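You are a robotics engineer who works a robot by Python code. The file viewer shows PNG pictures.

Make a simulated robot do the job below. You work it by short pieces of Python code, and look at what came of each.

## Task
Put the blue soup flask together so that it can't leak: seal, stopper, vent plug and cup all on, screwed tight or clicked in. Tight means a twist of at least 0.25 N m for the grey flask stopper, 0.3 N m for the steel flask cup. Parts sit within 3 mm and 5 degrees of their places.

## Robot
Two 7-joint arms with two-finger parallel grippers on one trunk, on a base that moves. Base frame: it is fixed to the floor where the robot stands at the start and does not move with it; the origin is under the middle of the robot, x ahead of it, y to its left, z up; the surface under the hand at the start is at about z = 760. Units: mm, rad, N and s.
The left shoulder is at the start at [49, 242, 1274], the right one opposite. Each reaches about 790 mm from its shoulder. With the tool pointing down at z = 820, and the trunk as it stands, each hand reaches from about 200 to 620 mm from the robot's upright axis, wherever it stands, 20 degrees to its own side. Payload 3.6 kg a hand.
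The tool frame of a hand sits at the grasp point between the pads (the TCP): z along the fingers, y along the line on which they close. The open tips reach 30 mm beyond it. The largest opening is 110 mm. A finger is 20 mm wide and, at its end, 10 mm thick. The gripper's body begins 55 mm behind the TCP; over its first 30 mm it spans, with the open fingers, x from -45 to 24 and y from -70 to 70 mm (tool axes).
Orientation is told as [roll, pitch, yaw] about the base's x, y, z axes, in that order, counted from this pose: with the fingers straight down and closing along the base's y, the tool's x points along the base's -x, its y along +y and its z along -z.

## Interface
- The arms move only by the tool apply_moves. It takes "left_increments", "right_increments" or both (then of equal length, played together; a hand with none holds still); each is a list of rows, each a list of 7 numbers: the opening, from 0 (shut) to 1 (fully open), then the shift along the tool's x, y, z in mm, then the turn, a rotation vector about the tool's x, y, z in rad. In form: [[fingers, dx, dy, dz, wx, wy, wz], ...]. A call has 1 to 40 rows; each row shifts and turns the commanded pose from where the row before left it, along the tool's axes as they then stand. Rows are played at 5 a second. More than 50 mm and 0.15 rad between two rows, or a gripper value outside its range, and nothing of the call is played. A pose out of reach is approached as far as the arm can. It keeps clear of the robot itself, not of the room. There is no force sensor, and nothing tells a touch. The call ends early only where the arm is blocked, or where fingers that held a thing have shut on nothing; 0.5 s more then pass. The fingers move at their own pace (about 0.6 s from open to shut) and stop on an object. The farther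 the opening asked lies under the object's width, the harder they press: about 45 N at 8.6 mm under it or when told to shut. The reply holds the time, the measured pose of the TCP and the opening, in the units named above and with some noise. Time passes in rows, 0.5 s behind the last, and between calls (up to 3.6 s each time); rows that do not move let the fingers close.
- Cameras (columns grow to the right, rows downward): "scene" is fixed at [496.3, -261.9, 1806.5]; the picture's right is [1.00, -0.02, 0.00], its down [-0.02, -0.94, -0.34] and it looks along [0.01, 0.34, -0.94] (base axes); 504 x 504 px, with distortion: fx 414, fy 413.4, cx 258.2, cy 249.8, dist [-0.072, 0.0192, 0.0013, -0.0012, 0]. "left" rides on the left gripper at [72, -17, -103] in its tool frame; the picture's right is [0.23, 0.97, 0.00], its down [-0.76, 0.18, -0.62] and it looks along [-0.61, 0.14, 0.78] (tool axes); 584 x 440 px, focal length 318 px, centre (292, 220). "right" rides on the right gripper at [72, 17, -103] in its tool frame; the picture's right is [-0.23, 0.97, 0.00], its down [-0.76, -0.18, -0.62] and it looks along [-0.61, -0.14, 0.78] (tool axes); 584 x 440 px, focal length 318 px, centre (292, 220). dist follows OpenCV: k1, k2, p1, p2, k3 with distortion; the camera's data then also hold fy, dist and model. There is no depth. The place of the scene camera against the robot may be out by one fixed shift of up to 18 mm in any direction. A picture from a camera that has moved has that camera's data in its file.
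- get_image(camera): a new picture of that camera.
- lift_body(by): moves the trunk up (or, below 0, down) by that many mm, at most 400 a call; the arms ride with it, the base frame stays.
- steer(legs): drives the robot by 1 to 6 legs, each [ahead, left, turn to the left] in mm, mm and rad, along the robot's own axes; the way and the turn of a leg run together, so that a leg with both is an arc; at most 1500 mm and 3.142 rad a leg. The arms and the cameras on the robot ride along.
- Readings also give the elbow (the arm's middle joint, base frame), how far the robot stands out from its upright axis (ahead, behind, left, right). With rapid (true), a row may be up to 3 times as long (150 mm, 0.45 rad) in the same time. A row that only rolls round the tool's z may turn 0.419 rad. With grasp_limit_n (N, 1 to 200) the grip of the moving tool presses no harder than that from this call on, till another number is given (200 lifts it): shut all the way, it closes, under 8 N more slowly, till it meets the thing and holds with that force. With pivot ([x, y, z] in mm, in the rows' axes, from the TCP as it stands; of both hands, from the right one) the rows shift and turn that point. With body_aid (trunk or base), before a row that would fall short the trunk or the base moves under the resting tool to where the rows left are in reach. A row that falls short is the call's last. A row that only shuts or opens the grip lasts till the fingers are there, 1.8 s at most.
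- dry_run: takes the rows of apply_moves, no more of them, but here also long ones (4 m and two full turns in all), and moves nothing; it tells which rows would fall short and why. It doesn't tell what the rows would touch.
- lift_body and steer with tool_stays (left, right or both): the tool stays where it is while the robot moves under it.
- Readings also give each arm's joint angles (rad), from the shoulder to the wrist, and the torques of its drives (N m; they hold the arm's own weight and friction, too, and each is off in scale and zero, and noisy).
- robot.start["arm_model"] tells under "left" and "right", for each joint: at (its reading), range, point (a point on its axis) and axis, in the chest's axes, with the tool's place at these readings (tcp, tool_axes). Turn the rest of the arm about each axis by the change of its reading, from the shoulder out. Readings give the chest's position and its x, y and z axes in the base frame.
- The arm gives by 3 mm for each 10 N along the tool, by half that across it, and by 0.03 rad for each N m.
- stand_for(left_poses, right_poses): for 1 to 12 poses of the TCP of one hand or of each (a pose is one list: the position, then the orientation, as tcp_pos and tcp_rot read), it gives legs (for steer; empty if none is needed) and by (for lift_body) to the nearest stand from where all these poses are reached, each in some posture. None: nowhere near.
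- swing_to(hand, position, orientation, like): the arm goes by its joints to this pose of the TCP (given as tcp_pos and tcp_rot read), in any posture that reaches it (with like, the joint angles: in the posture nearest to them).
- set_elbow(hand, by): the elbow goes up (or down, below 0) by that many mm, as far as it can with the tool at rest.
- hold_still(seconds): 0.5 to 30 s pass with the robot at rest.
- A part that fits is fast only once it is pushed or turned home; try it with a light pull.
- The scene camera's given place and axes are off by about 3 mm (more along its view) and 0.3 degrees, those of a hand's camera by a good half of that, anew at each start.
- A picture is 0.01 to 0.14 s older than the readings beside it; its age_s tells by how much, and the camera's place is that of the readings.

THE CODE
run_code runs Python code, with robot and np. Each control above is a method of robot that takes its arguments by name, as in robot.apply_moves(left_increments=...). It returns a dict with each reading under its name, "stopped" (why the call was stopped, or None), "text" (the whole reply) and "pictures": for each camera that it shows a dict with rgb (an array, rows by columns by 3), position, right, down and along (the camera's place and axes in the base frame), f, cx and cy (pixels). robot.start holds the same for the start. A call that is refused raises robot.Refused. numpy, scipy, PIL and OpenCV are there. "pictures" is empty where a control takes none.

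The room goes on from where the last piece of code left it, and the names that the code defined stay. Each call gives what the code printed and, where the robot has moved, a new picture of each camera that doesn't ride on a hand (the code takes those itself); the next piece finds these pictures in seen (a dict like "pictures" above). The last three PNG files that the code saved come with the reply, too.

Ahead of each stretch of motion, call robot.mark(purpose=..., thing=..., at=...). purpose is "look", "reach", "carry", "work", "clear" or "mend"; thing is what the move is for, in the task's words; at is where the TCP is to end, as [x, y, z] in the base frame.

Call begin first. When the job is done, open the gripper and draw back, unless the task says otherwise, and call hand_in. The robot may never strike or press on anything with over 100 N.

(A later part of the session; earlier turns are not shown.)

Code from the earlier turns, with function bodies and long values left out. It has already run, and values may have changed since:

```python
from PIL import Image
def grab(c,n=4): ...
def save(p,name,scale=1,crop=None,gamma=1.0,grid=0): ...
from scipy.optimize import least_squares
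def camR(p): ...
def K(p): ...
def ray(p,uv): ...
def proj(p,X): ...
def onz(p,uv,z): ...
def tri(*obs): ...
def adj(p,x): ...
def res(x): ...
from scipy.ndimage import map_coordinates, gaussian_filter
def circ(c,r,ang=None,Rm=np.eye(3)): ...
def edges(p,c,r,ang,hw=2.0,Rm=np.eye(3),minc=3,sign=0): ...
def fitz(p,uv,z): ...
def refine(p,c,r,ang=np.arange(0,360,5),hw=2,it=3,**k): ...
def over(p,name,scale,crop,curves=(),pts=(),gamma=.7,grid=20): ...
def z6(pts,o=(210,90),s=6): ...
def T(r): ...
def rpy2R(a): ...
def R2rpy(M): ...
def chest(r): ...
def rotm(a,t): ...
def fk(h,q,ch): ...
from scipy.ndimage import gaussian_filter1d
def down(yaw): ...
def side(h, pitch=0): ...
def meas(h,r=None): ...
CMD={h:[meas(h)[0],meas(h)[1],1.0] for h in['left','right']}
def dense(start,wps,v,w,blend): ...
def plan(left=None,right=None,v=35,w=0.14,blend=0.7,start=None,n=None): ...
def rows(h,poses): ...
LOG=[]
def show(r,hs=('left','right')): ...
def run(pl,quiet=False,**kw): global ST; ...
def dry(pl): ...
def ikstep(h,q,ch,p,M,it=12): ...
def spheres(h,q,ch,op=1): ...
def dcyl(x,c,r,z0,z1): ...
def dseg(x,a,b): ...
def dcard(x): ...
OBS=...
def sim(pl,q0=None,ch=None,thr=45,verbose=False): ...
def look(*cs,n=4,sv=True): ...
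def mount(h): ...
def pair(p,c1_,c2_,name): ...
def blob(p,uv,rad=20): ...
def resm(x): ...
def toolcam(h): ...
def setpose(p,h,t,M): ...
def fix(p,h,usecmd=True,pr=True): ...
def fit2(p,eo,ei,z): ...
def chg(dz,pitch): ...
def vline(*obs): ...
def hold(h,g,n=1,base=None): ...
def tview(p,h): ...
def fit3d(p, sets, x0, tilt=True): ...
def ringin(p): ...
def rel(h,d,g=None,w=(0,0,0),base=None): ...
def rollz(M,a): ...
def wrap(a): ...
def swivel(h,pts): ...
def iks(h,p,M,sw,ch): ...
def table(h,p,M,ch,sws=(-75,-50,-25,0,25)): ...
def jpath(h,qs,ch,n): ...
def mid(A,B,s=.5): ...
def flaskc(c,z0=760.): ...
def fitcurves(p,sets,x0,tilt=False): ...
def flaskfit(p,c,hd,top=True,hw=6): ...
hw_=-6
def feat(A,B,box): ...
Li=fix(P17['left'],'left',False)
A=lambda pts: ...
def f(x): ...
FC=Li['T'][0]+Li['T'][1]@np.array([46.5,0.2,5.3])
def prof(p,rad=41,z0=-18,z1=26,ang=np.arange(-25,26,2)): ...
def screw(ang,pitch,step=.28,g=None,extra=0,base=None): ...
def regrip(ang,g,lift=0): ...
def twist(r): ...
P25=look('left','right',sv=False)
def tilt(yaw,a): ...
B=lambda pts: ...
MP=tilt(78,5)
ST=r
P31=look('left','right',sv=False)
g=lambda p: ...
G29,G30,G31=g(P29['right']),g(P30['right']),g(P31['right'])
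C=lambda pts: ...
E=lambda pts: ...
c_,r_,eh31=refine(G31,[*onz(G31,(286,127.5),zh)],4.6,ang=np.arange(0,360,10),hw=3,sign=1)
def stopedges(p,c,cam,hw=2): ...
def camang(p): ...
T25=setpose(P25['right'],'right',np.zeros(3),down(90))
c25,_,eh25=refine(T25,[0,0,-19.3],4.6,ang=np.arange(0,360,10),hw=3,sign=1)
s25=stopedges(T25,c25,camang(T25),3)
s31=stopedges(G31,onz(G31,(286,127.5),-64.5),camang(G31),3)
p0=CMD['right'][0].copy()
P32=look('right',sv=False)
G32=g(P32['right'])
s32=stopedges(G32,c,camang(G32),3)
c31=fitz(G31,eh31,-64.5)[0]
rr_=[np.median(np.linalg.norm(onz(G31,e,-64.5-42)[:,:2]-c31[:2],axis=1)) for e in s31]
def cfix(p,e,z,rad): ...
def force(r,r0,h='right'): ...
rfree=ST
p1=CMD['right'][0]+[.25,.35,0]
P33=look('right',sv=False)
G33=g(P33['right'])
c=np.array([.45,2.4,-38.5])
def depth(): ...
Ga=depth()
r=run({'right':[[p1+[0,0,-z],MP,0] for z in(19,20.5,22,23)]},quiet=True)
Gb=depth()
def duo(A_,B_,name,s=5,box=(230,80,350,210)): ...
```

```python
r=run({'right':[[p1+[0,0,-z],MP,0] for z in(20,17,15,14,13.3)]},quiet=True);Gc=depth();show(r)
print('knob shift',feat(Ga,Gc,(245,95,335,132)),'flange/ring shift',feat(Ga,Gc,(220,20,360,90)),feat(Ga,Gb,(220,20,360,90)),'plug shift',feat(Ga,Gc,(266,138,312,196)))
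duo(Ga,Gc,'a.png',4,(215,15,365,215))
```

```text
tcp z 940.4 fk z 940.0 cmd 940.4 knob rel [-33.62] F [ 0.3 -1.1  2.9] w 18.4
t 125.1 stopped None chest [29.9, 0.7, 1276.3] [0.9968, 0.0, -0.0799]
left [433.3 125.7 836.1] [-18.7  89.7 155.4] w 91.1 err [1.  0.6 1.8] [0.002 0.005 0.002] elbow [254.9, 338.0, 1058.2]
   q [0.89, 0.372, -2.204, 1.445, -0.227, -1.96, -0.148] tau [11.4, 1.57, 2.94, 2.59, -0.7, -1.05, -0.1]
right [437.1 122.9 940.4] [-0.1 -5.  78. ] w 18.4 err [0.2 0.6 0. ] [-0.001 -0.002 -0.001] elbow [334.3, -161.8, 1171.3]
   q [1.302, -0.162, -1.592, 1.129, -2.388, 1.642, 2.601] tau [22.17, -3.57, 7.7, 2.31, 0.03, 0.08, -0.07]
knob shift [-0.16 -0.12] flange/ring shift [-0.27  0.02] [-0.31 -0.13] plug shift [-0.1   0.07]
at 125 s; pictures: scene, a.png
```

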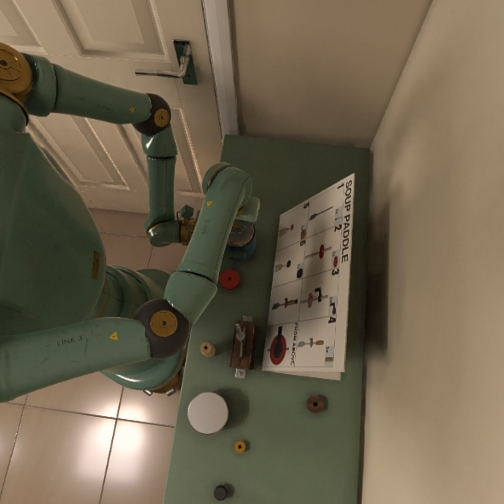

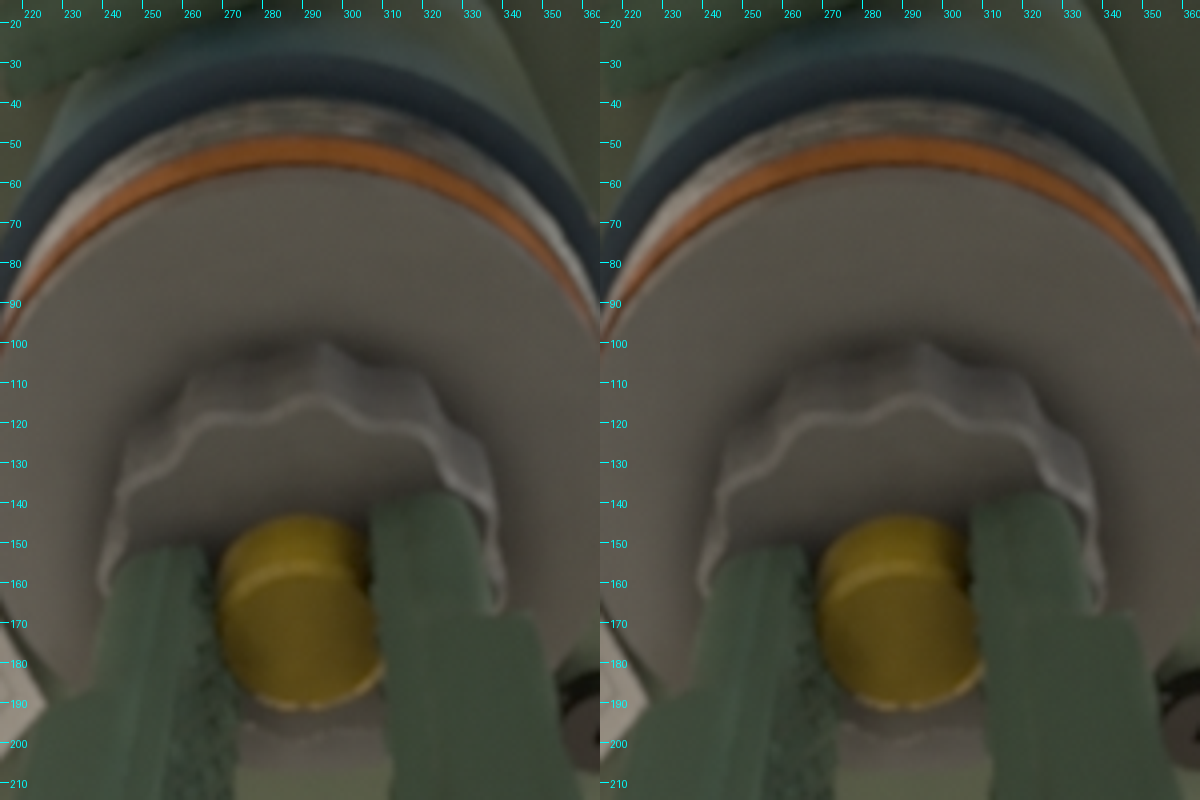

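```python
P34=look('left',sv=False)
print('background shift',feat(P31['left'],P34['left'],(470,60,584,260)),'flask in left hand',feat(P31['left'],P34['left'],(170,0,440,220)))
for r_ in LOG[-5:]:
    print(r_['t'],'L',r_['left_tcp_pos'][2],fk('left',r_['left_joint angles'],chest(r_))[0][2].round(1),'R',r_['right_tcp_pos'][2],fk('right',r_['right_joint angles'],chest(r_))[0][2].round(1),force(r_,rfree),force(r_,rfree,'left'))
# free 3D fit of the flask's circles, with tilt
for nm,p,zz in(('31',G31,-64.5),('32',G32,-46.5),('33',G33,-38.5),('a',Ga,-32),('c',Gc,-32)):
    c=np.array([.45,2.4,zz]) if nm!='31' else np.array([1.87,1.05,zz]);ca=camang(p)
    e1_=edges(p,c+[0,0,-42],45.5,ca+np.arange(-78,79,3),2.5,sign=1);e2_=edges(p,c+[0,0,-14],40.7,ca+np.r_[np.arange(88,110,2),-np.arange(88,110,2)],2.5)
    print(nm,fitcurves(p,[(e1_,45.6,-42),(e2_,40.7,-14)],c))
```

```text
background shift [-0.91  0.5 ] flask in left hand [0.09 0.48]
119.7 L 832.4 834.4 R 953.1 953.0 [0. 0. 0.] [0. 0. 0.]
121.4 L 832.3 834.4 R 945.2 945.2 [ 0.7  0.2 -1.8] [-0.   0.   0.8]
122.7 L 835.1 833.7 R 937.9 938.3 [ 2.1  0.6 -8.7] [-0.8 -0.6  3.7]
123.8 L 834.8 833.2 R 938.2 937.9 [  2.8   2.6 -24.6] [-1.8 -1.8  6.5]
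125.1 L 836.1 835.8 R 940.4 940.0 [ 0.3 -1.1  2.9] [ 0.5  0.8 -2.3]
31 (array([  1.566,   1.308, -64.369]), np.float64(0.14))
32 (array([  0.394,   2.878, -45.895]), np.float64(0.11))
33 (array([ -0.406,   2.663, -38.062]), np.float64(0.1))
a (array([ -0.167,   2.257, -31.544]), np.float64(0.16))
c (array([ -0.085,   2.196, -31.338]), np.float64(0.18))
at 125 s; pictures: none, as the robot has not moved
```

```python
robot.mark(purpose='clear',thing='vent plug',at=[436,123,985])
a=[[p1+[0,0,-15.3],MP,0]];a+=hold('right',.4,1,a[-1]);r=run({'right':a},quiet=True)
P35=look('right',sv=False)
CUP2=np.array([369,-297.5])
robot.mark(purpose='reach',thing='steel flask cup',at=[*CUP2,824])
pl=plan(right=[([436,123,990],MP,.5,25),([410,-20,1160],down(-240),.7),([395,-270,1160],down(-195),.9),([*CUP2,990],down(-155),1),([*CUP2,868],down(-150),1,25)]);sim(pl);dry(pl)
r=run(pl)
P36=look('scene','left','right',sv=False);Rr=fix(P36['right'],'right',False)
cc,r_,e=refine(Rr,[*CUP2,819.5],45.3,ang=np.arange(110,290,4),hw=5)
print(cfix(Rr,e,819.5,45.3) if 0 else '')
over(Rr,'a.png',2,None,[circ(cc,r_)],[e]);save(P36['scene'],'b.png',8,(180,180,290,300),.7,10);save(P35['right'],'c.png',4,(190,15,390,235),.7,20)
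```

```text
right 30 rows; ikerr 0.0 q [ 1.41  1.02 -2.02  1.93 -2.3   1.2   0.2 ] elbow [ 227. -492. 1218.] {'flask': (0, 'finger', 0), 'cup': (19, 'finger', 29)}
   qmin [ 1.3  -0.16 -2.02  1.13 -2.39  1.2   0.16] qmax [ 1.98  1.15 -1.54  2.16 -1.98  1.98  2.6 ]
every row is in reach
t 132.0 stopped None chest [29.8, 0.6, 1274.4] [0.9967, 0.0, -0.0806]
right [ 368.6 -298.2  869.3] [  -0.3   -0.1 -150.2] w 109.3 err [-0.4 -0.7  1.3] [ 0.005  0.004 -0.003] elbow [225.3, -491.1, 1217.2]
   q [1.403, 1.021, -2.002, 1.932, -2.292, 1.215, 0.19] tau [13.47, 3.17, 6.35, 2.43, 0.04, -0.03, -0.01]
right pose est [array([ 369.9, -297.2,  868.2]), array([ 368.6, -298.2,  869.3])] [array([  -0.32,   -0.19, -150.19]), array([  -0.34,   -0.06, -150.17])]
fit [ 367.424 -297.842  819.5  ] 44.17 sd 0.09 n 45
at 132 s; pictures: scene, a.png, b.png, c.png
```

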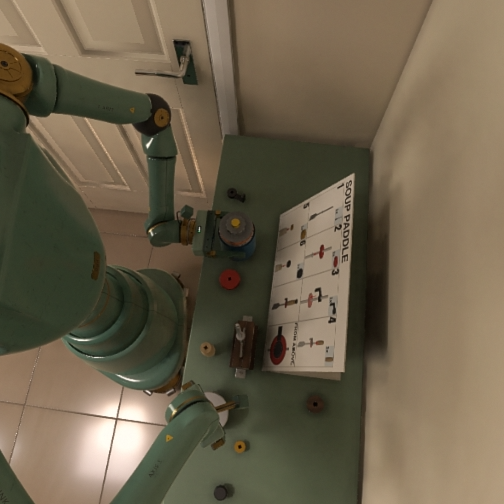

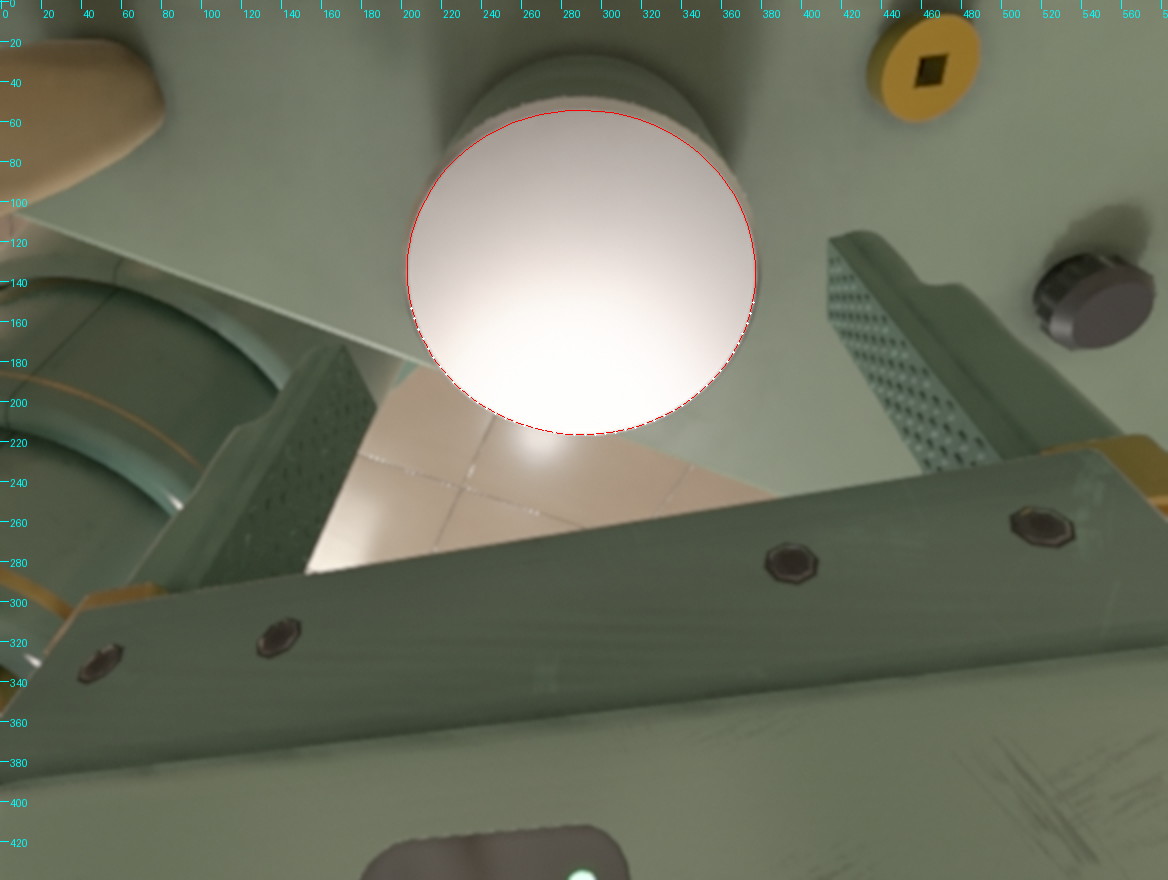

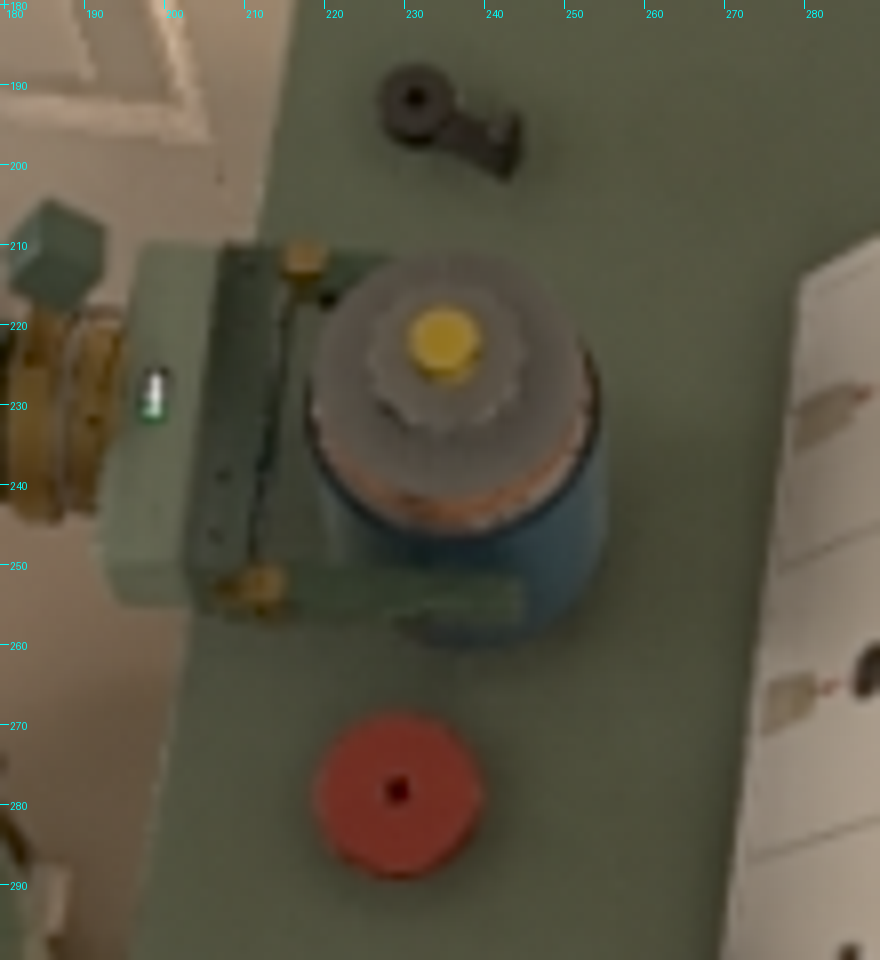

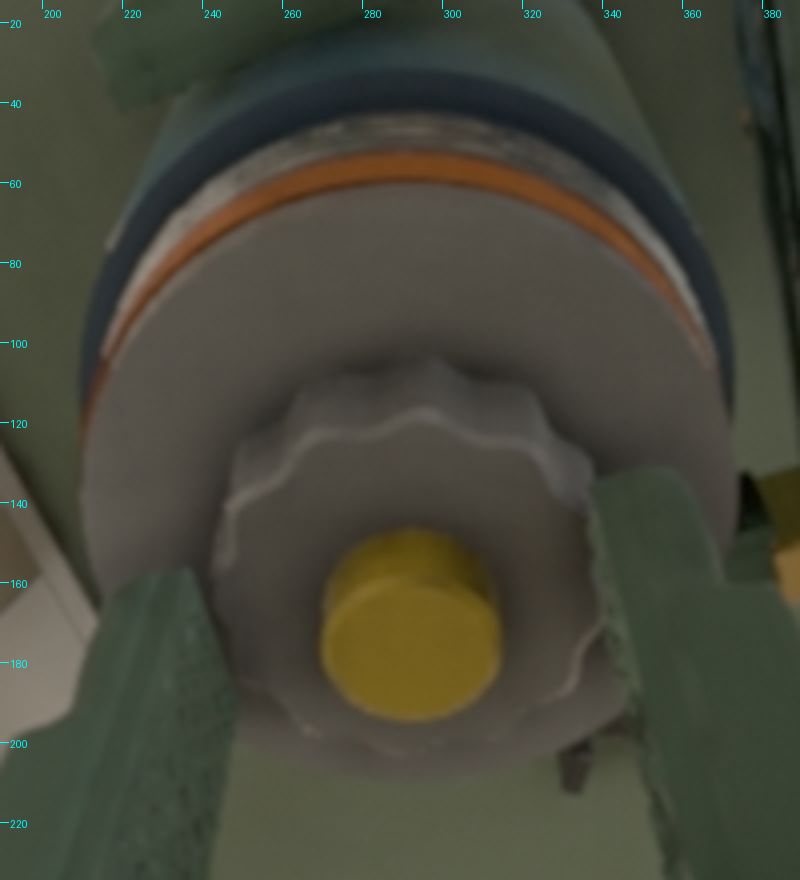

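```python
CMD['right'][0]=Rr['T'][0].copy();CMD['right'][1]=mid(Rr['T'][1],CMD['right'][1],.25)
cc=fitz(Rr,e,820.5)[0];print(cc)
pl=plan(right=[([cc[0],cc[1],825],down(-150),.95)],v=16,blend=.5);pl['right']+=hold('right',0,1,pl['right'][-1])
r=run(pl,grasp_limit_n=28)
assert 88<r['right_width']<94
P37=look('right',sv=False)
robot.mark(purpose='carry',thing='steel flask cup',at=[436.6,125.3,937])
pl=plan(right=[([cc[0],cc[1],1000],down(-125),0),([375,-275,1190],down(-85),0),([395,-15,1190],down(-30),0),([436.6,125.3,1070],down(10),0),([436.6,125.3,995],down(26),0,22)]);sim(pl);dry(pl)
cl=min(OBS['rod'](a[0]+a[1][:,2]*64+46*np.array([np.cos(k),np.sin(k),0])*f) for a in pl['right'] for k in np.arange(0,6.3,.3) for f in(0,.5,1));print('cup-rod',cl);assert cl>25
r=run(pl)
P38=look('left','right')
```

```text
[ 367.901 -297.71    43.876]
t 134.3 stopped None chest [29.8, 0.7, 1274.4] [0.9967, 0.0, -0.0806]
right [ 369.  -297.   824.8] [   0.1    0.  -149.8] w 91.2 err [ 1.1  0.7 -0.2] [-0.002 -0.001  0.003] elbow [234.0, -482.5, 1191.3]
   q [1.297, 0.96, -1.998, 1.826, -2.332, 1.122, 0.229] tau [15.41, 3.87, 6.4, 2.35, 0.16, 0.05, -0.05]
right 31 rows; ikerr 0.1 q [ 1.68 -0.26 -1.95  1.11 -1.79  1.47 -2.69] elbow [ 344. -135. 1272.] {'table': (35, 'finger', 0), 'cup': (-26, 'finger', 0)}
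   qmin [ 1.3  -0.26 -2.03  1.11 -2.32  1.12 -2.69] qmax [ 2.23  1.16 -1.74  2.2  -1.71  1.91  0.22]
every row is in reach
cup-rod 47.50984736421561
t 140.7 stopped None chest [29.8, 0.9, 1274.7] [0.9968, 0.0, -0.0805]
right [435.5 126.3 993.9] [-0.4  0.1 26.2] w 91.2 err [-1.1  1.  -1.1] [-0.007 -0.001  0.003] elbow [345.1, -129.1, 1272.3]
   q [1.689, -0.272, -1.965, 1.107, -1.772, 1.463, -2.684] tau [20.56, 0.84, 7.05, -0.8, 0.17, 0.08, 0.0]
at 141 s; pictures: scene, left.png, right.png
```

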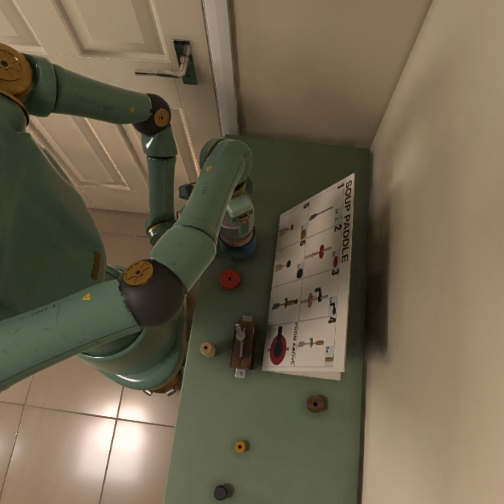

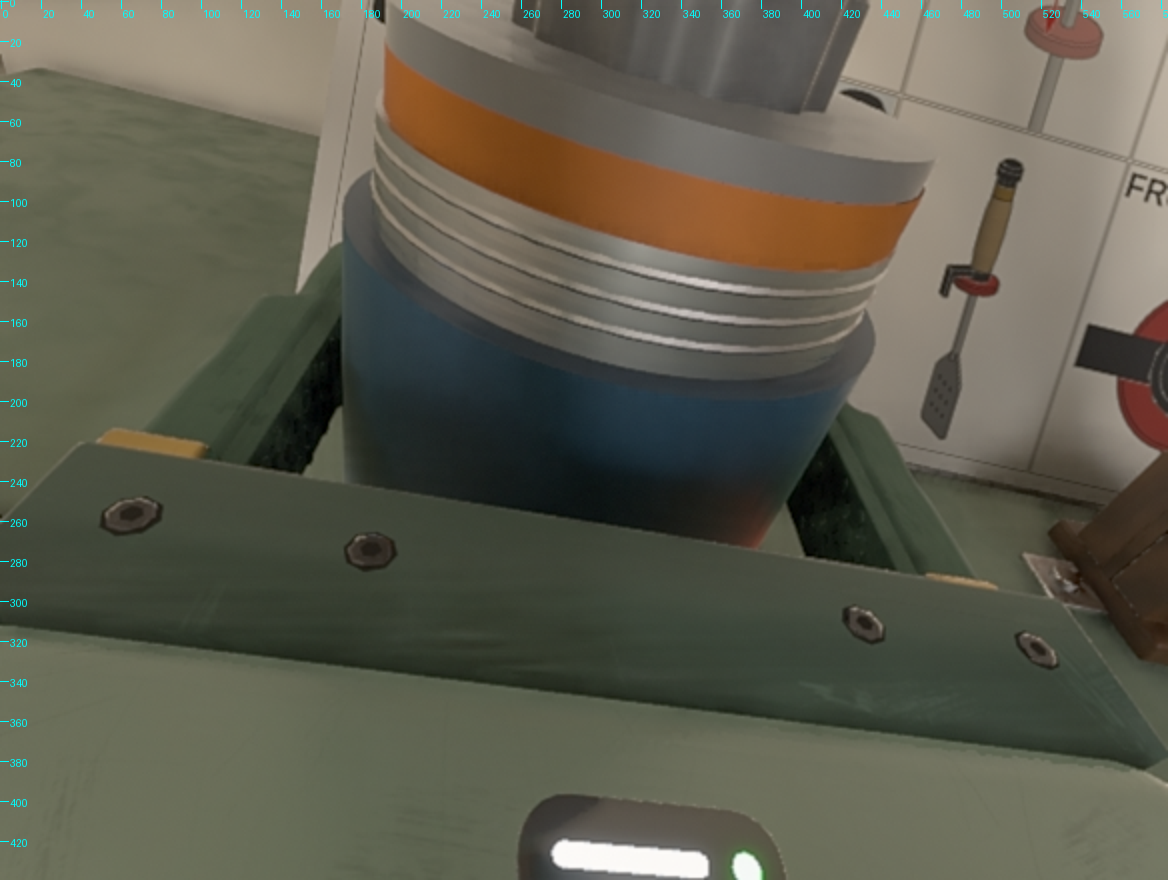

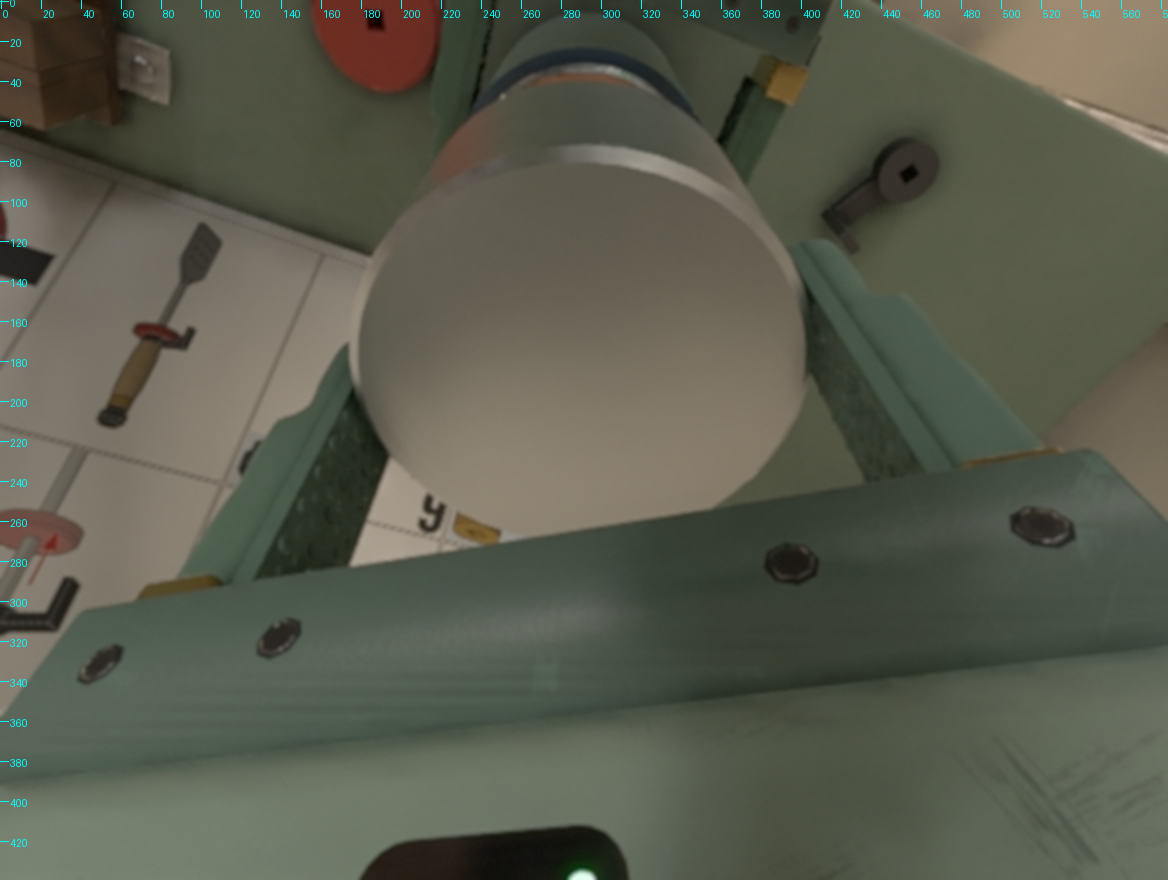

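```python
def cupoff(P,zt):
    t=tview(P,'right');ang=13+np.arange(-38,39,2)
    em=edges(t,[0,0,64.3],46,ang,3);es_=edges(t,[0,0,zt-865],45.5,ang,3,sign=1)
    a,b=cfix(t,em,64.3,46),cfix(t,es_,zt-865,45.5);print('mouth',a,'shoulder',b,len(em),len(es_));return t,em,es_
_=cupoff(P38['right'],994);Rs_=fix(P38['right'],'right',False)
CMD['right'][0]=Rs_['T'][0].copy();CMD['right'][1]=mid(Rs_['T'][1],CMD['right'][1],.35)
p0=CMD['right'][0].copy()
r=run(plan(right=[(p0+[.8,-.3,-31.5],down(26),0)],v=9,blend=.55))
P39=look('left','right',sv=False);t,em,es_=cupoff(P39['right'],962.5)
over(t,'a.png',5.5,(190,0,390,130),[],[em,es_])
Lk=setpose(P39['left'],'left',*Li['T'])
over(Lk,'b.png',3.2,(160,0,530,230),[circ(FC+[0,0,8.3],41.05),circ(FC+[0,0,18],46),circ(FC+[0,0,-14.8],45.6)])
```

```text
mouth [0.397 0.064] shoulder [-1.031 -0.18 ] 27 39
right pose est [array([433.7, 125.9, 992.5]), array([435.5, 126.3, 993.9])] [array([-0.36,  0.04, 26.09]), array([-0.4 ,  0.11, 26.18])]
t 142.4 stopped None chest [29.8, 0.9, 1274.7] [0.9968, 0.0, -0.0804]
right [437.4 128.1 963. ] [ 0.1 -0.2 26. ] w 91.2 err [2.  2.3 1.3] [ 0.003 -0.002  0.   ] elbow [337.5, -126.4, 1252.5]
   q [1.621, -0.29, -1.993, 1.056, -1.787, 1.414, -2.684] tau [20.42, -0.33, 6.49, -1.01, 0.09, 0.07, 0.01]
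mouth [ 0.485 -0.396] shoulder [ 1.044 -1.849] 38 33
at 142 s; pictures: scene, a.png, b.png
```

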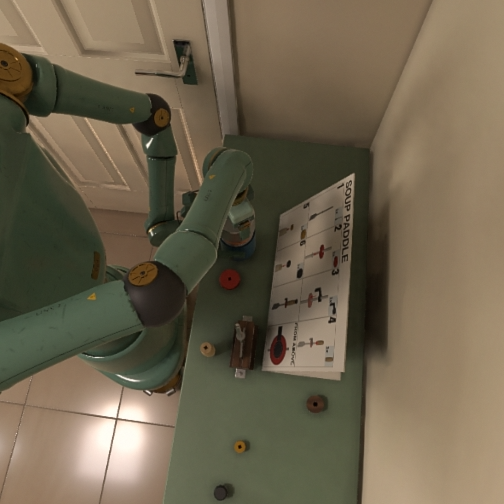

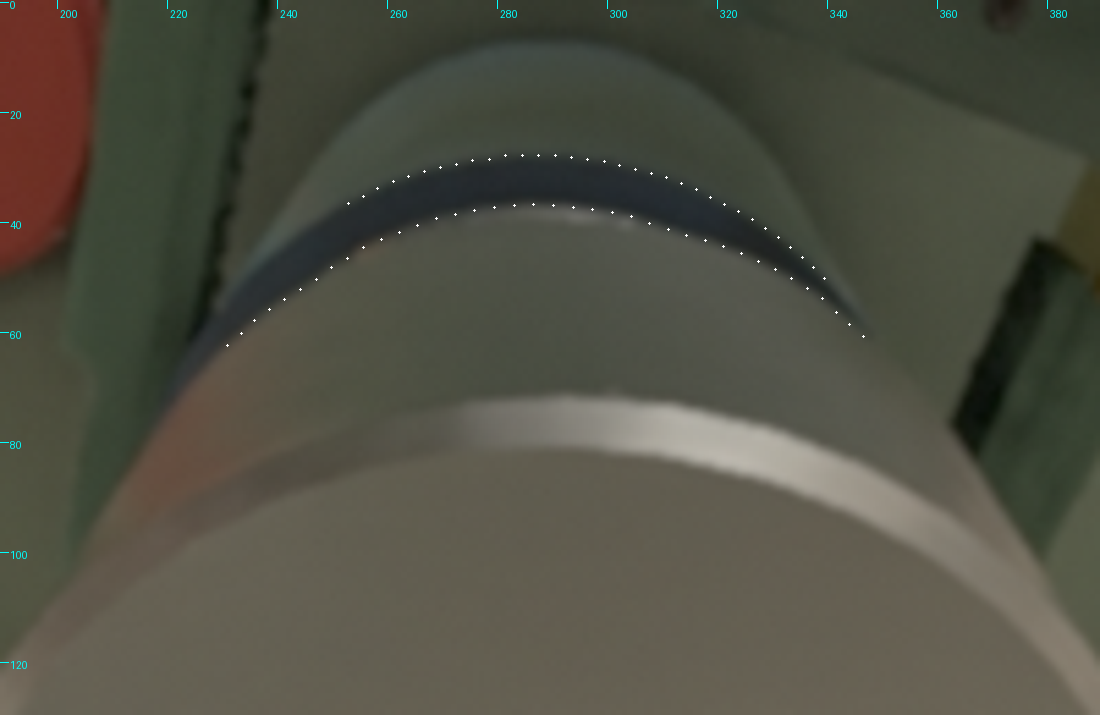

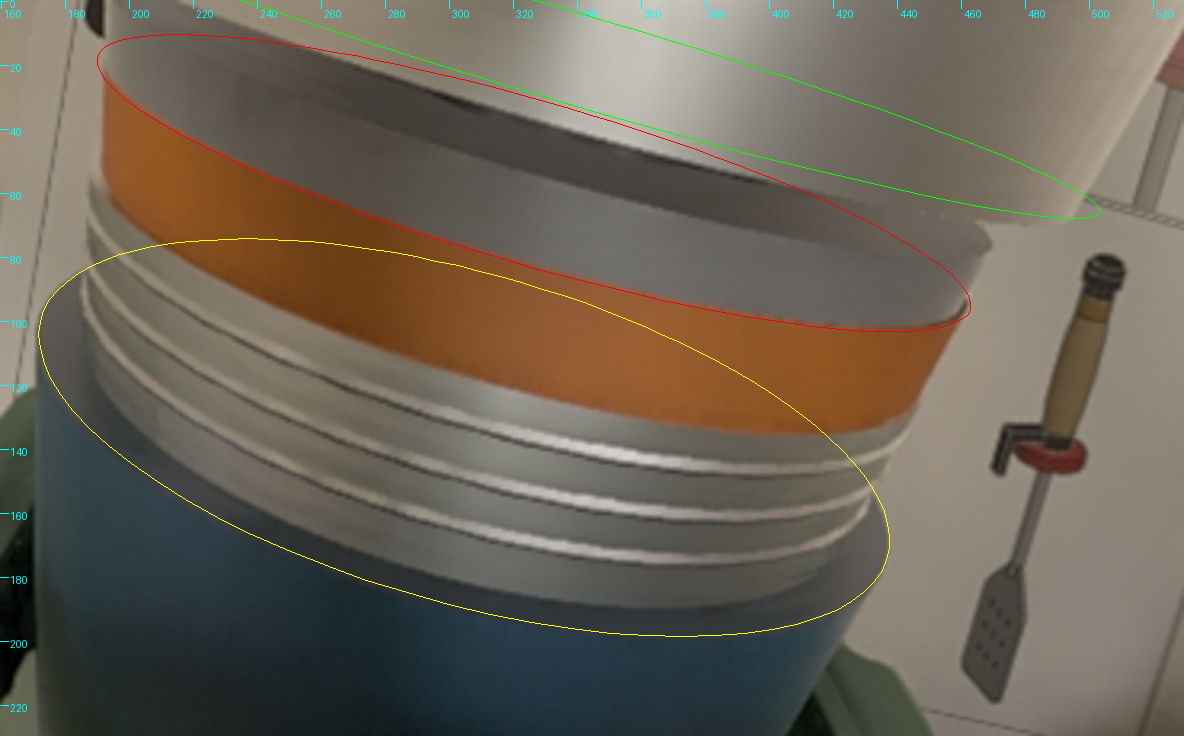

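```python
r=run({'right':[rel('right',[.9,-1.8,z]) for z in(1,2.5,5,8,11,13.5,15)]})
P40=look('left','right',sv=False);t,em,es_=cupoff(P40['right'],947.5)
Lk=setpose(P40['left'],'left',*Li['T'])
over(Lk,'b.png',3.2,(150,0,520,230),[circ(FC+[0,0,2.7],46),circ(FC+[0,0,10],46),circ(FC+[0,0,-14.8],45.6)])
```

```text
t 144.3 stopped None chest [29.8, 0.9, 1274.7] [0.9968, 0.0, -0.0805]
right [436.  126.2 946.1] [ 0.1 -0.2 26. ] w 91.2 err [ 0.6  2.4 -0.6] [ 0.003 -0.002  0.   ] elbow [338.2, -127.0, 1240.5]
   q [1.587, -0.291, -2.012, 1.042, -1.798, 1.388, -2.677] tau [20.73, 0.04, 6.31, -0.6, 0.07, 0.0, 0.0]
mouth [ 0.071 -0.064] shoulder [-0.548 -0.18 ] 38 39
at 144 s; pictures: scene, b.png
```

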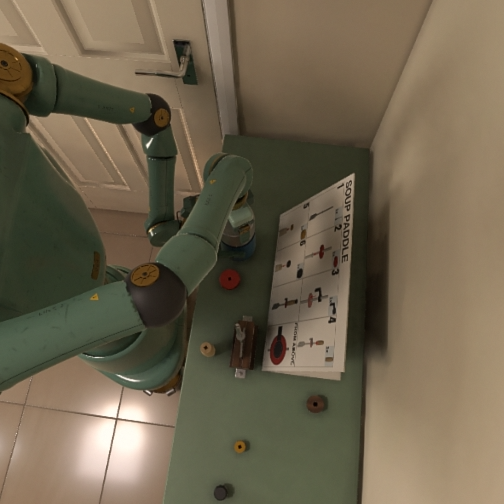

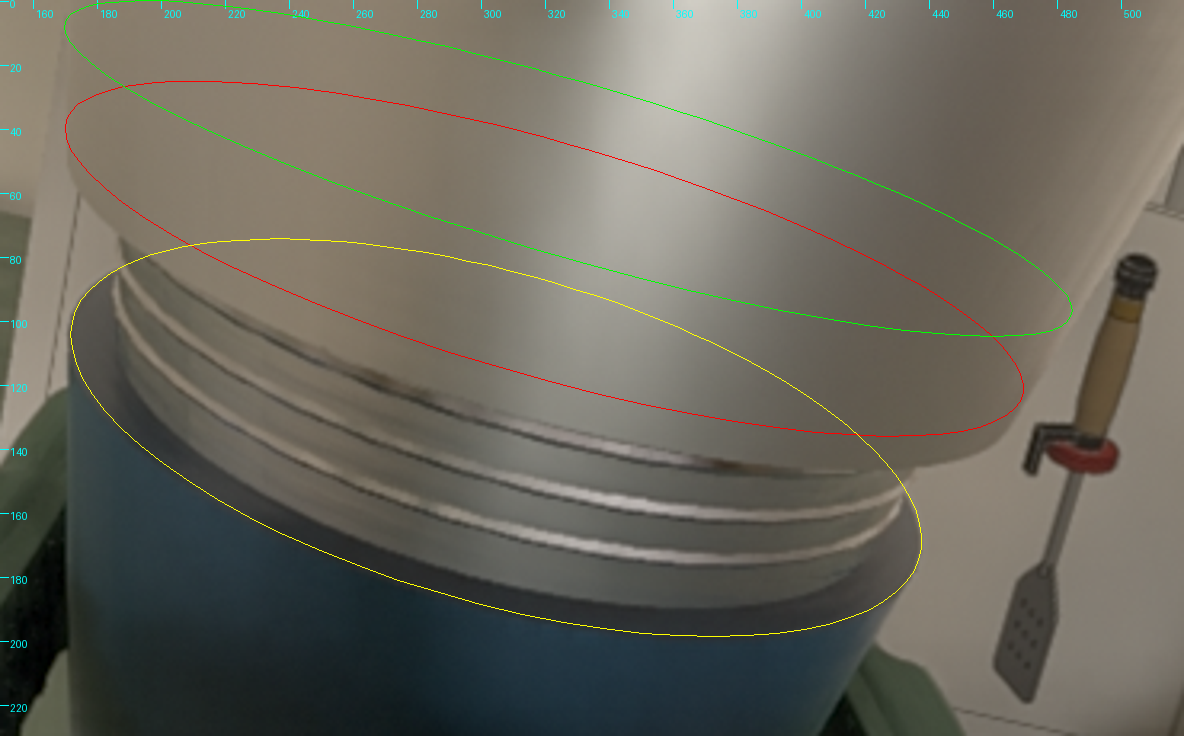

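```python
rfree=ST
r=run({'right':[rel('right',[-.2,-.15,z]) for z in(1.2,3,5,7,8.7,10)]});print(force(r,rfree))
def cupgap(P):
    p=setpose(P,'left',*Li['T']);zs=np.arange(-19,3,.05);ang=np.arange(-55,56,1.5)+180+hw_;im=[gaussian_filter(p['rgb'][...,k],.5) for k in range(3)];o=[]
    for z in zs:
        uv=proj(p,circ(FC+[0,0,z],45.9,ang));o.append([map_coordinates(i,[uv[:,1],uv[:,0]],order=1) for i in im])
    gq=np.percentile(np.linalg.norm(gaussian_filter1d(np.array(o),3,axis=0,order=1),axis=1),30,axis=1)
    from scipy.signal import find_peaks
    print([(round(float(zs[i]),2),round(float(gq[i]),1)) for i in find_peaks(gq,height=.4,distance=8)[0]])
P41=look('left',sv=False);cupgap(P41['left']);save(P41['left'],'a.png',3.2,(150,0,520,230),.7,20)
```

```text
t 145.8 stopped None chest [29.7, 0.9, 1274.7] [0.9968, 0.0, -0.0804]
right [436.7 126.6 936.8] [ 0.3  0.  26. ] w 91.3 err [1.1 2.9 0.1] [0.004 0.002 0.   ] elbow [335.5, -125.3, 1235.8]
   q [1.567, -0.295, -2.019, 1.021, -1.799, 1.377, -2.684] tau [18.85, 0.04, 5.05, -0.75, 0.03, 0.15, -0.11]
[ 0.  -0.8 -4.3]
[(-15.3, 0.6), (-8.65, 0.4), (-8.15, 0.7), (-7.75, 1.0), (-7.25, 1.4)]
at 146 s; pictures: scene, a.png
```

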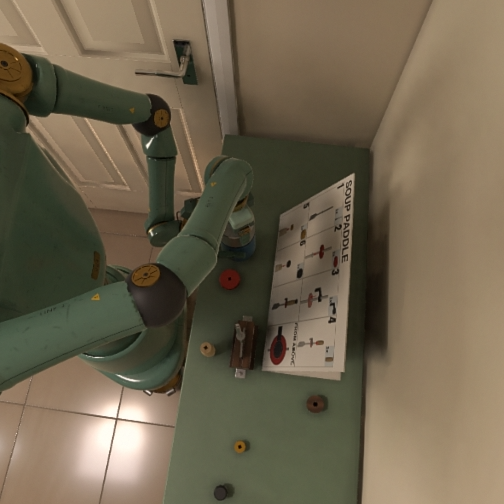

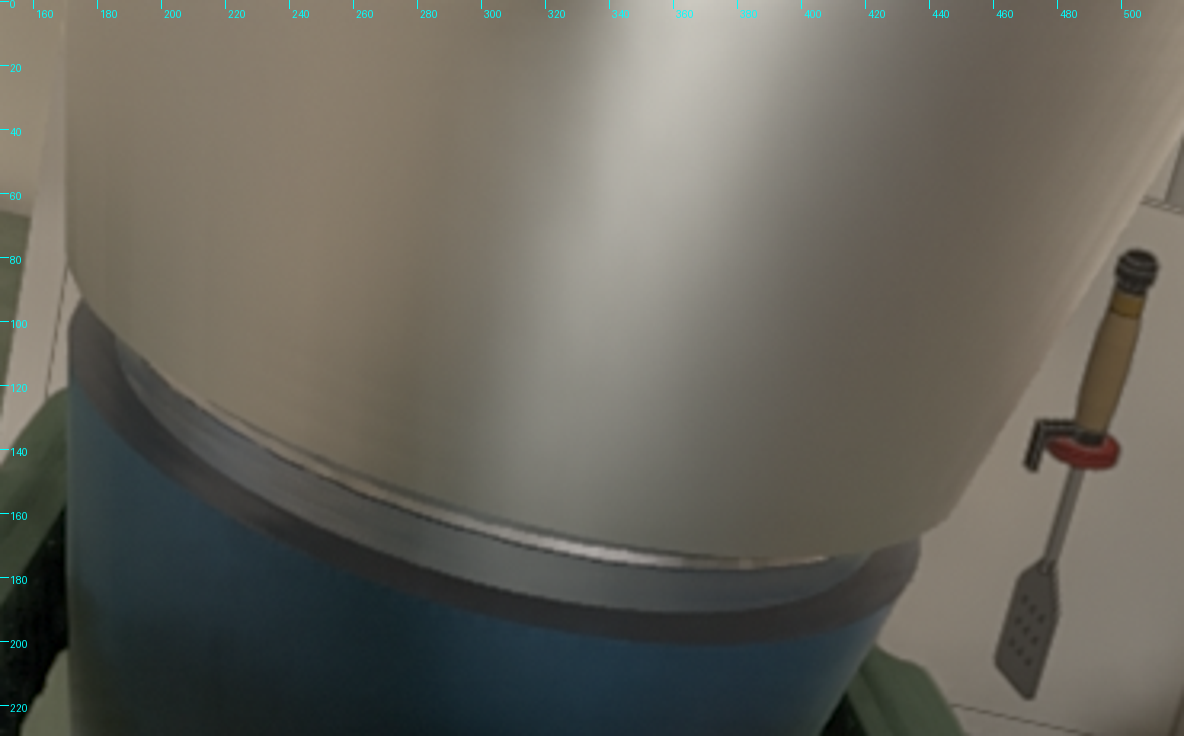

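```python
robot.mark(purpose='work',thing='steel flask cup (screw on)',at=[436.5,126,929])
r=run({'right':screw(3.0,4,extra=1.0)});twist(r);print(force(r,rfree))
P42=look('left','right',sv=False);cupgap(P42['left']);save(P42['left'],'a.png',2,None,.7,20);save(P42['right'],'b.png',2,None,.7,20)
```

```text
t 148.6 stopped None chest [29.1, 0.5, 1276.5] [0.9968, 0.0, -0.08]
right [436.8 126.1 935.9] [   0.3    0.  -145.8] w 91.3 err [1.2 2.4 2.1] [-0.005 -0.003  0.002] elbow [336.3, -129.9, 1209.6]
   q [1.45, -0.269, -1.843, 1.0, -2.068, 1.531, 0.257] tau [17.31, -1.64, 4.32, 0.52, -0.31, -0.12, 0.01]
tau7 0.01 lag 0.0022 q7 0.257 w 91.3 z 935.9 Ltau [14.66, -0.53, 4.26, 3.08, -2.27, -2.58, -0.28] None
[ 0.6  1.  -8.7]
[(-15.3, 0.7), (-9.3, 1.8)]
at 149 s; pictures: scene, a.png, b.png
```

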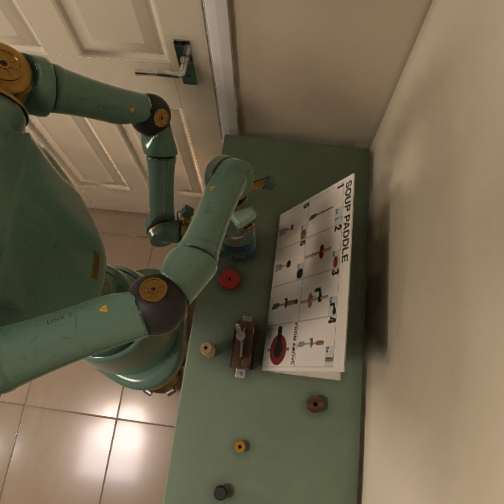

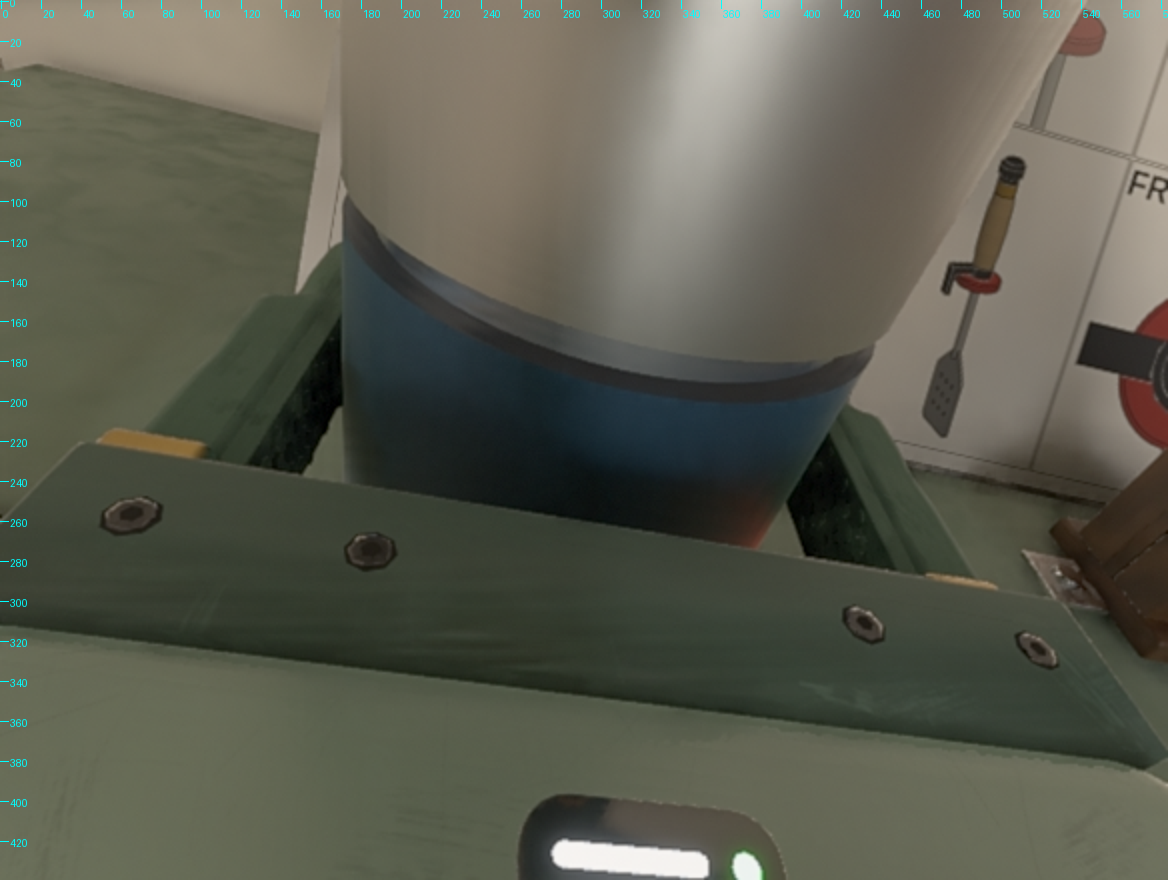

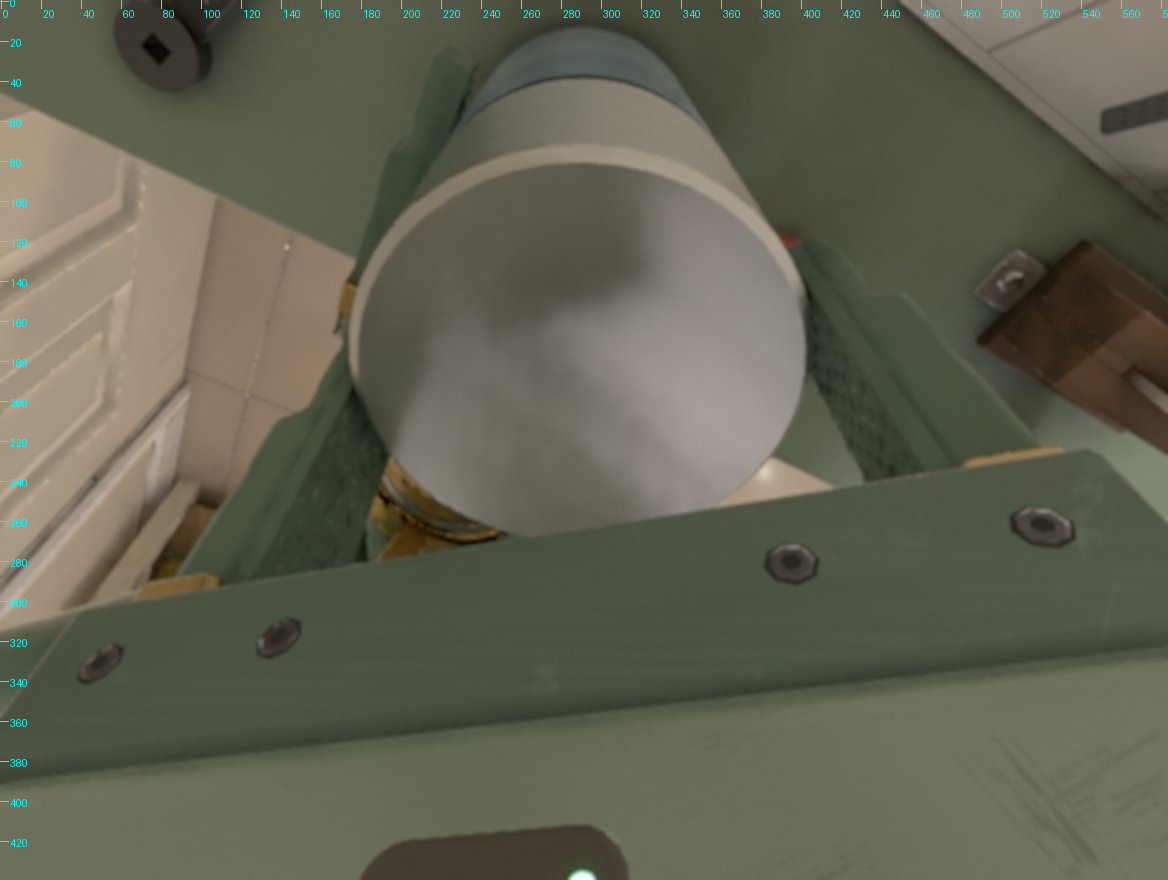

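```python
r=run({'right':screw(2.6,4,extra=-1.8)},quiet=True);twist(r);cupgap(look('left',sv=False)['left'])
assert not r['stopped'] and r['right_joint torques'][6]<.2
r=run({'right':regrip(4.2,.95)},quiet=True);twist(r);cupgap(look('left',sv=False)['left'])
assert not r['stopped']
r=run({'right':screw(4.2,4,extra=.3)});twist(r);print(force(r,rfree))
P43=look('left','right',sv=False);cupgap(P43['left']);save(P43['left'],'a.png',2,None,.7,20)
```

```text
tau7 -0.01 lag -0.001 q7 2.724 w 91.3 z 933.6 Ltau [13.33, 1.83, 4.15, 3.01, -1.33, -1.81, -0.09] None
[(-15.4, 0.7), (-10.9, 1.8)]
tau7 0.0 lag 0.0032 q7 -1.3 w 90.8 z 933.8 Ltau [12.84, 0.71, 3.76, 2.49, -1.22, -1.77, -0.1] None
[(-15.6, 0.7), (-11.15, 1.7)]
t 159.9 stopped None chest [29.2, 0.6, 1275.6] [0.9968, 0.0, -0.0804]
right [435.6 124.6 930.1] [-0.2 -0.2 65.1] w 90.8 err [-0.   0.9 -0.9] [ 0.001 -0.005  0.   ] elbow [324.4, -142.7, 1164.0]
   q [1.262, -0.237, -1.552, 1.012, -2.501, 1.763, 2.726] tau [17.7, -2.45, 5.53, 2.5, 0.08, 0.27, 0.01]
tau7 0.01 lag 0.0 q7 2.726 w 90.8 z 930.1 Ltau [12.53, 1.0, 3.79, 1.98, -1.3, -1.97, -0.14] None
[-2.   1.3 -1. ]
[(-15.65, 1.1), (-13.8, 3.8)]
at 160 s; pictures: scene, a.png
```

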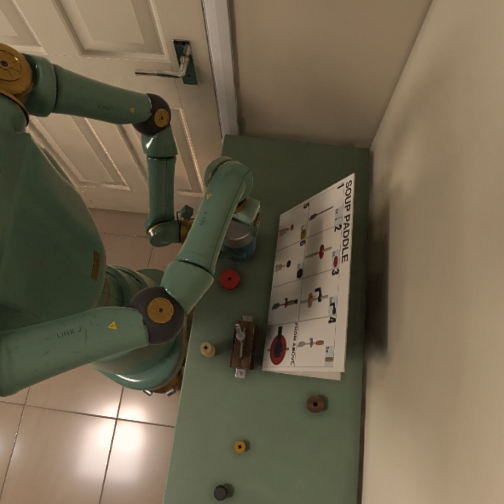

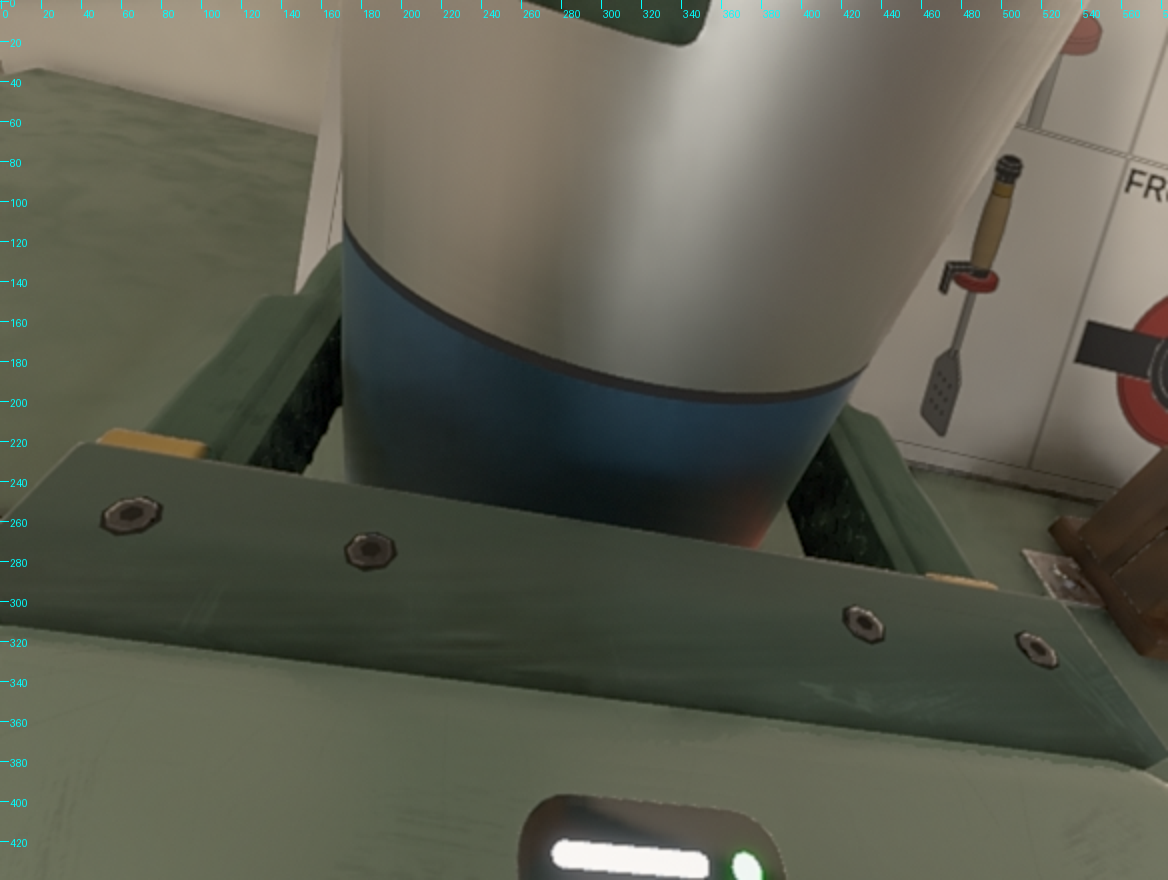

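```python
r=run({'right':regrip(3.6,.95)},quiet=True);twist(r)
assert not r['stopped']
for i,a_ in enumerate([2.45,.17,.13,.11,.1,.1,.1,.1]):
    r=run({'right':screw(a_,4,step=.25 if i==0 else .15,extra=.5 if i==0 else 0)},quiet=True)
    tq=twist(r)
    if tq>.25 or r['stopped']:break
if .25<tq<.52 and not r['stopped']:
    r=run({'right':screw((.68-tq)/5,4,step=.15)},quiet=True);twist(r)
P44=look('left','right',sv=False);cupgap(P44['left']);print('bg shift',feat(P43['left'],P44['left'],(500,90,584,260)));save(P44['left'],'a.png',2,None,.7,20);show(r)
```

```text
tau7 -0.06 lag 0.0032 q7 -0.716 w 91.1 z 930.0 Ltau [12.34, 0.45, 3.61, 2.8, -1.35, -1.92, -0.21] None
tau7 0.21 lag 0.004 q7 1.667 w 91.1 z 928.7 Ltau [11.69, 2.83, 3.14, 1.41, -0.53, -1.53, -0.09] None
tau7 0.35 lag 0.011 q7 1.812 w 91.1 z 929.0 Ltau [11.38, 2.66, 2.85, 2.08, -0.6, -1.65, -0.08] None
tau7 0.51 lag 0.016 q7 1.874 w 91.1 z 928.8 Ltau [11.88, 2.95, 2.72, 2.02, -0.45, -1.6, -0.12] None
[(-15.45, 2.7)]
bg shift [-3.84 -1.92]
t 168.0 stopped None chest [29.0, 0.6, 1274.7] [0.9968, 0.0, -0.0804]
left [431.  126.8 834.1] [-12.4  89.6 160.9] w 91.1 err [-1.3  1.7 -0.2] [ 0.002  0.006 -0.012] elbow [256.0, 334.0, 1056.3]
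   q [0.897, 0.375, -2.217, 1.45, -0.236, -1.951, -0.145] tau [11.88, 2.95, 2.72, 2.02, -0.45, -1.6, -0.12]
right [435.7 124.5 928.8] [ -0.3  -0.1 118.4] w 91.1 err [0.1 0.8 0. ] [ 0.005 -0.004  0.016] elbow [331.0, -142.2, 1181.6]
   q [1.339, -0.241, -1.686, 1.011, -2.309, 1.644, 1.874] tau [20.8, 0.01, 6.47, 0.58, -0.38, 0.49, 0.51]
at 168 s; pictures: scene, a.png
```

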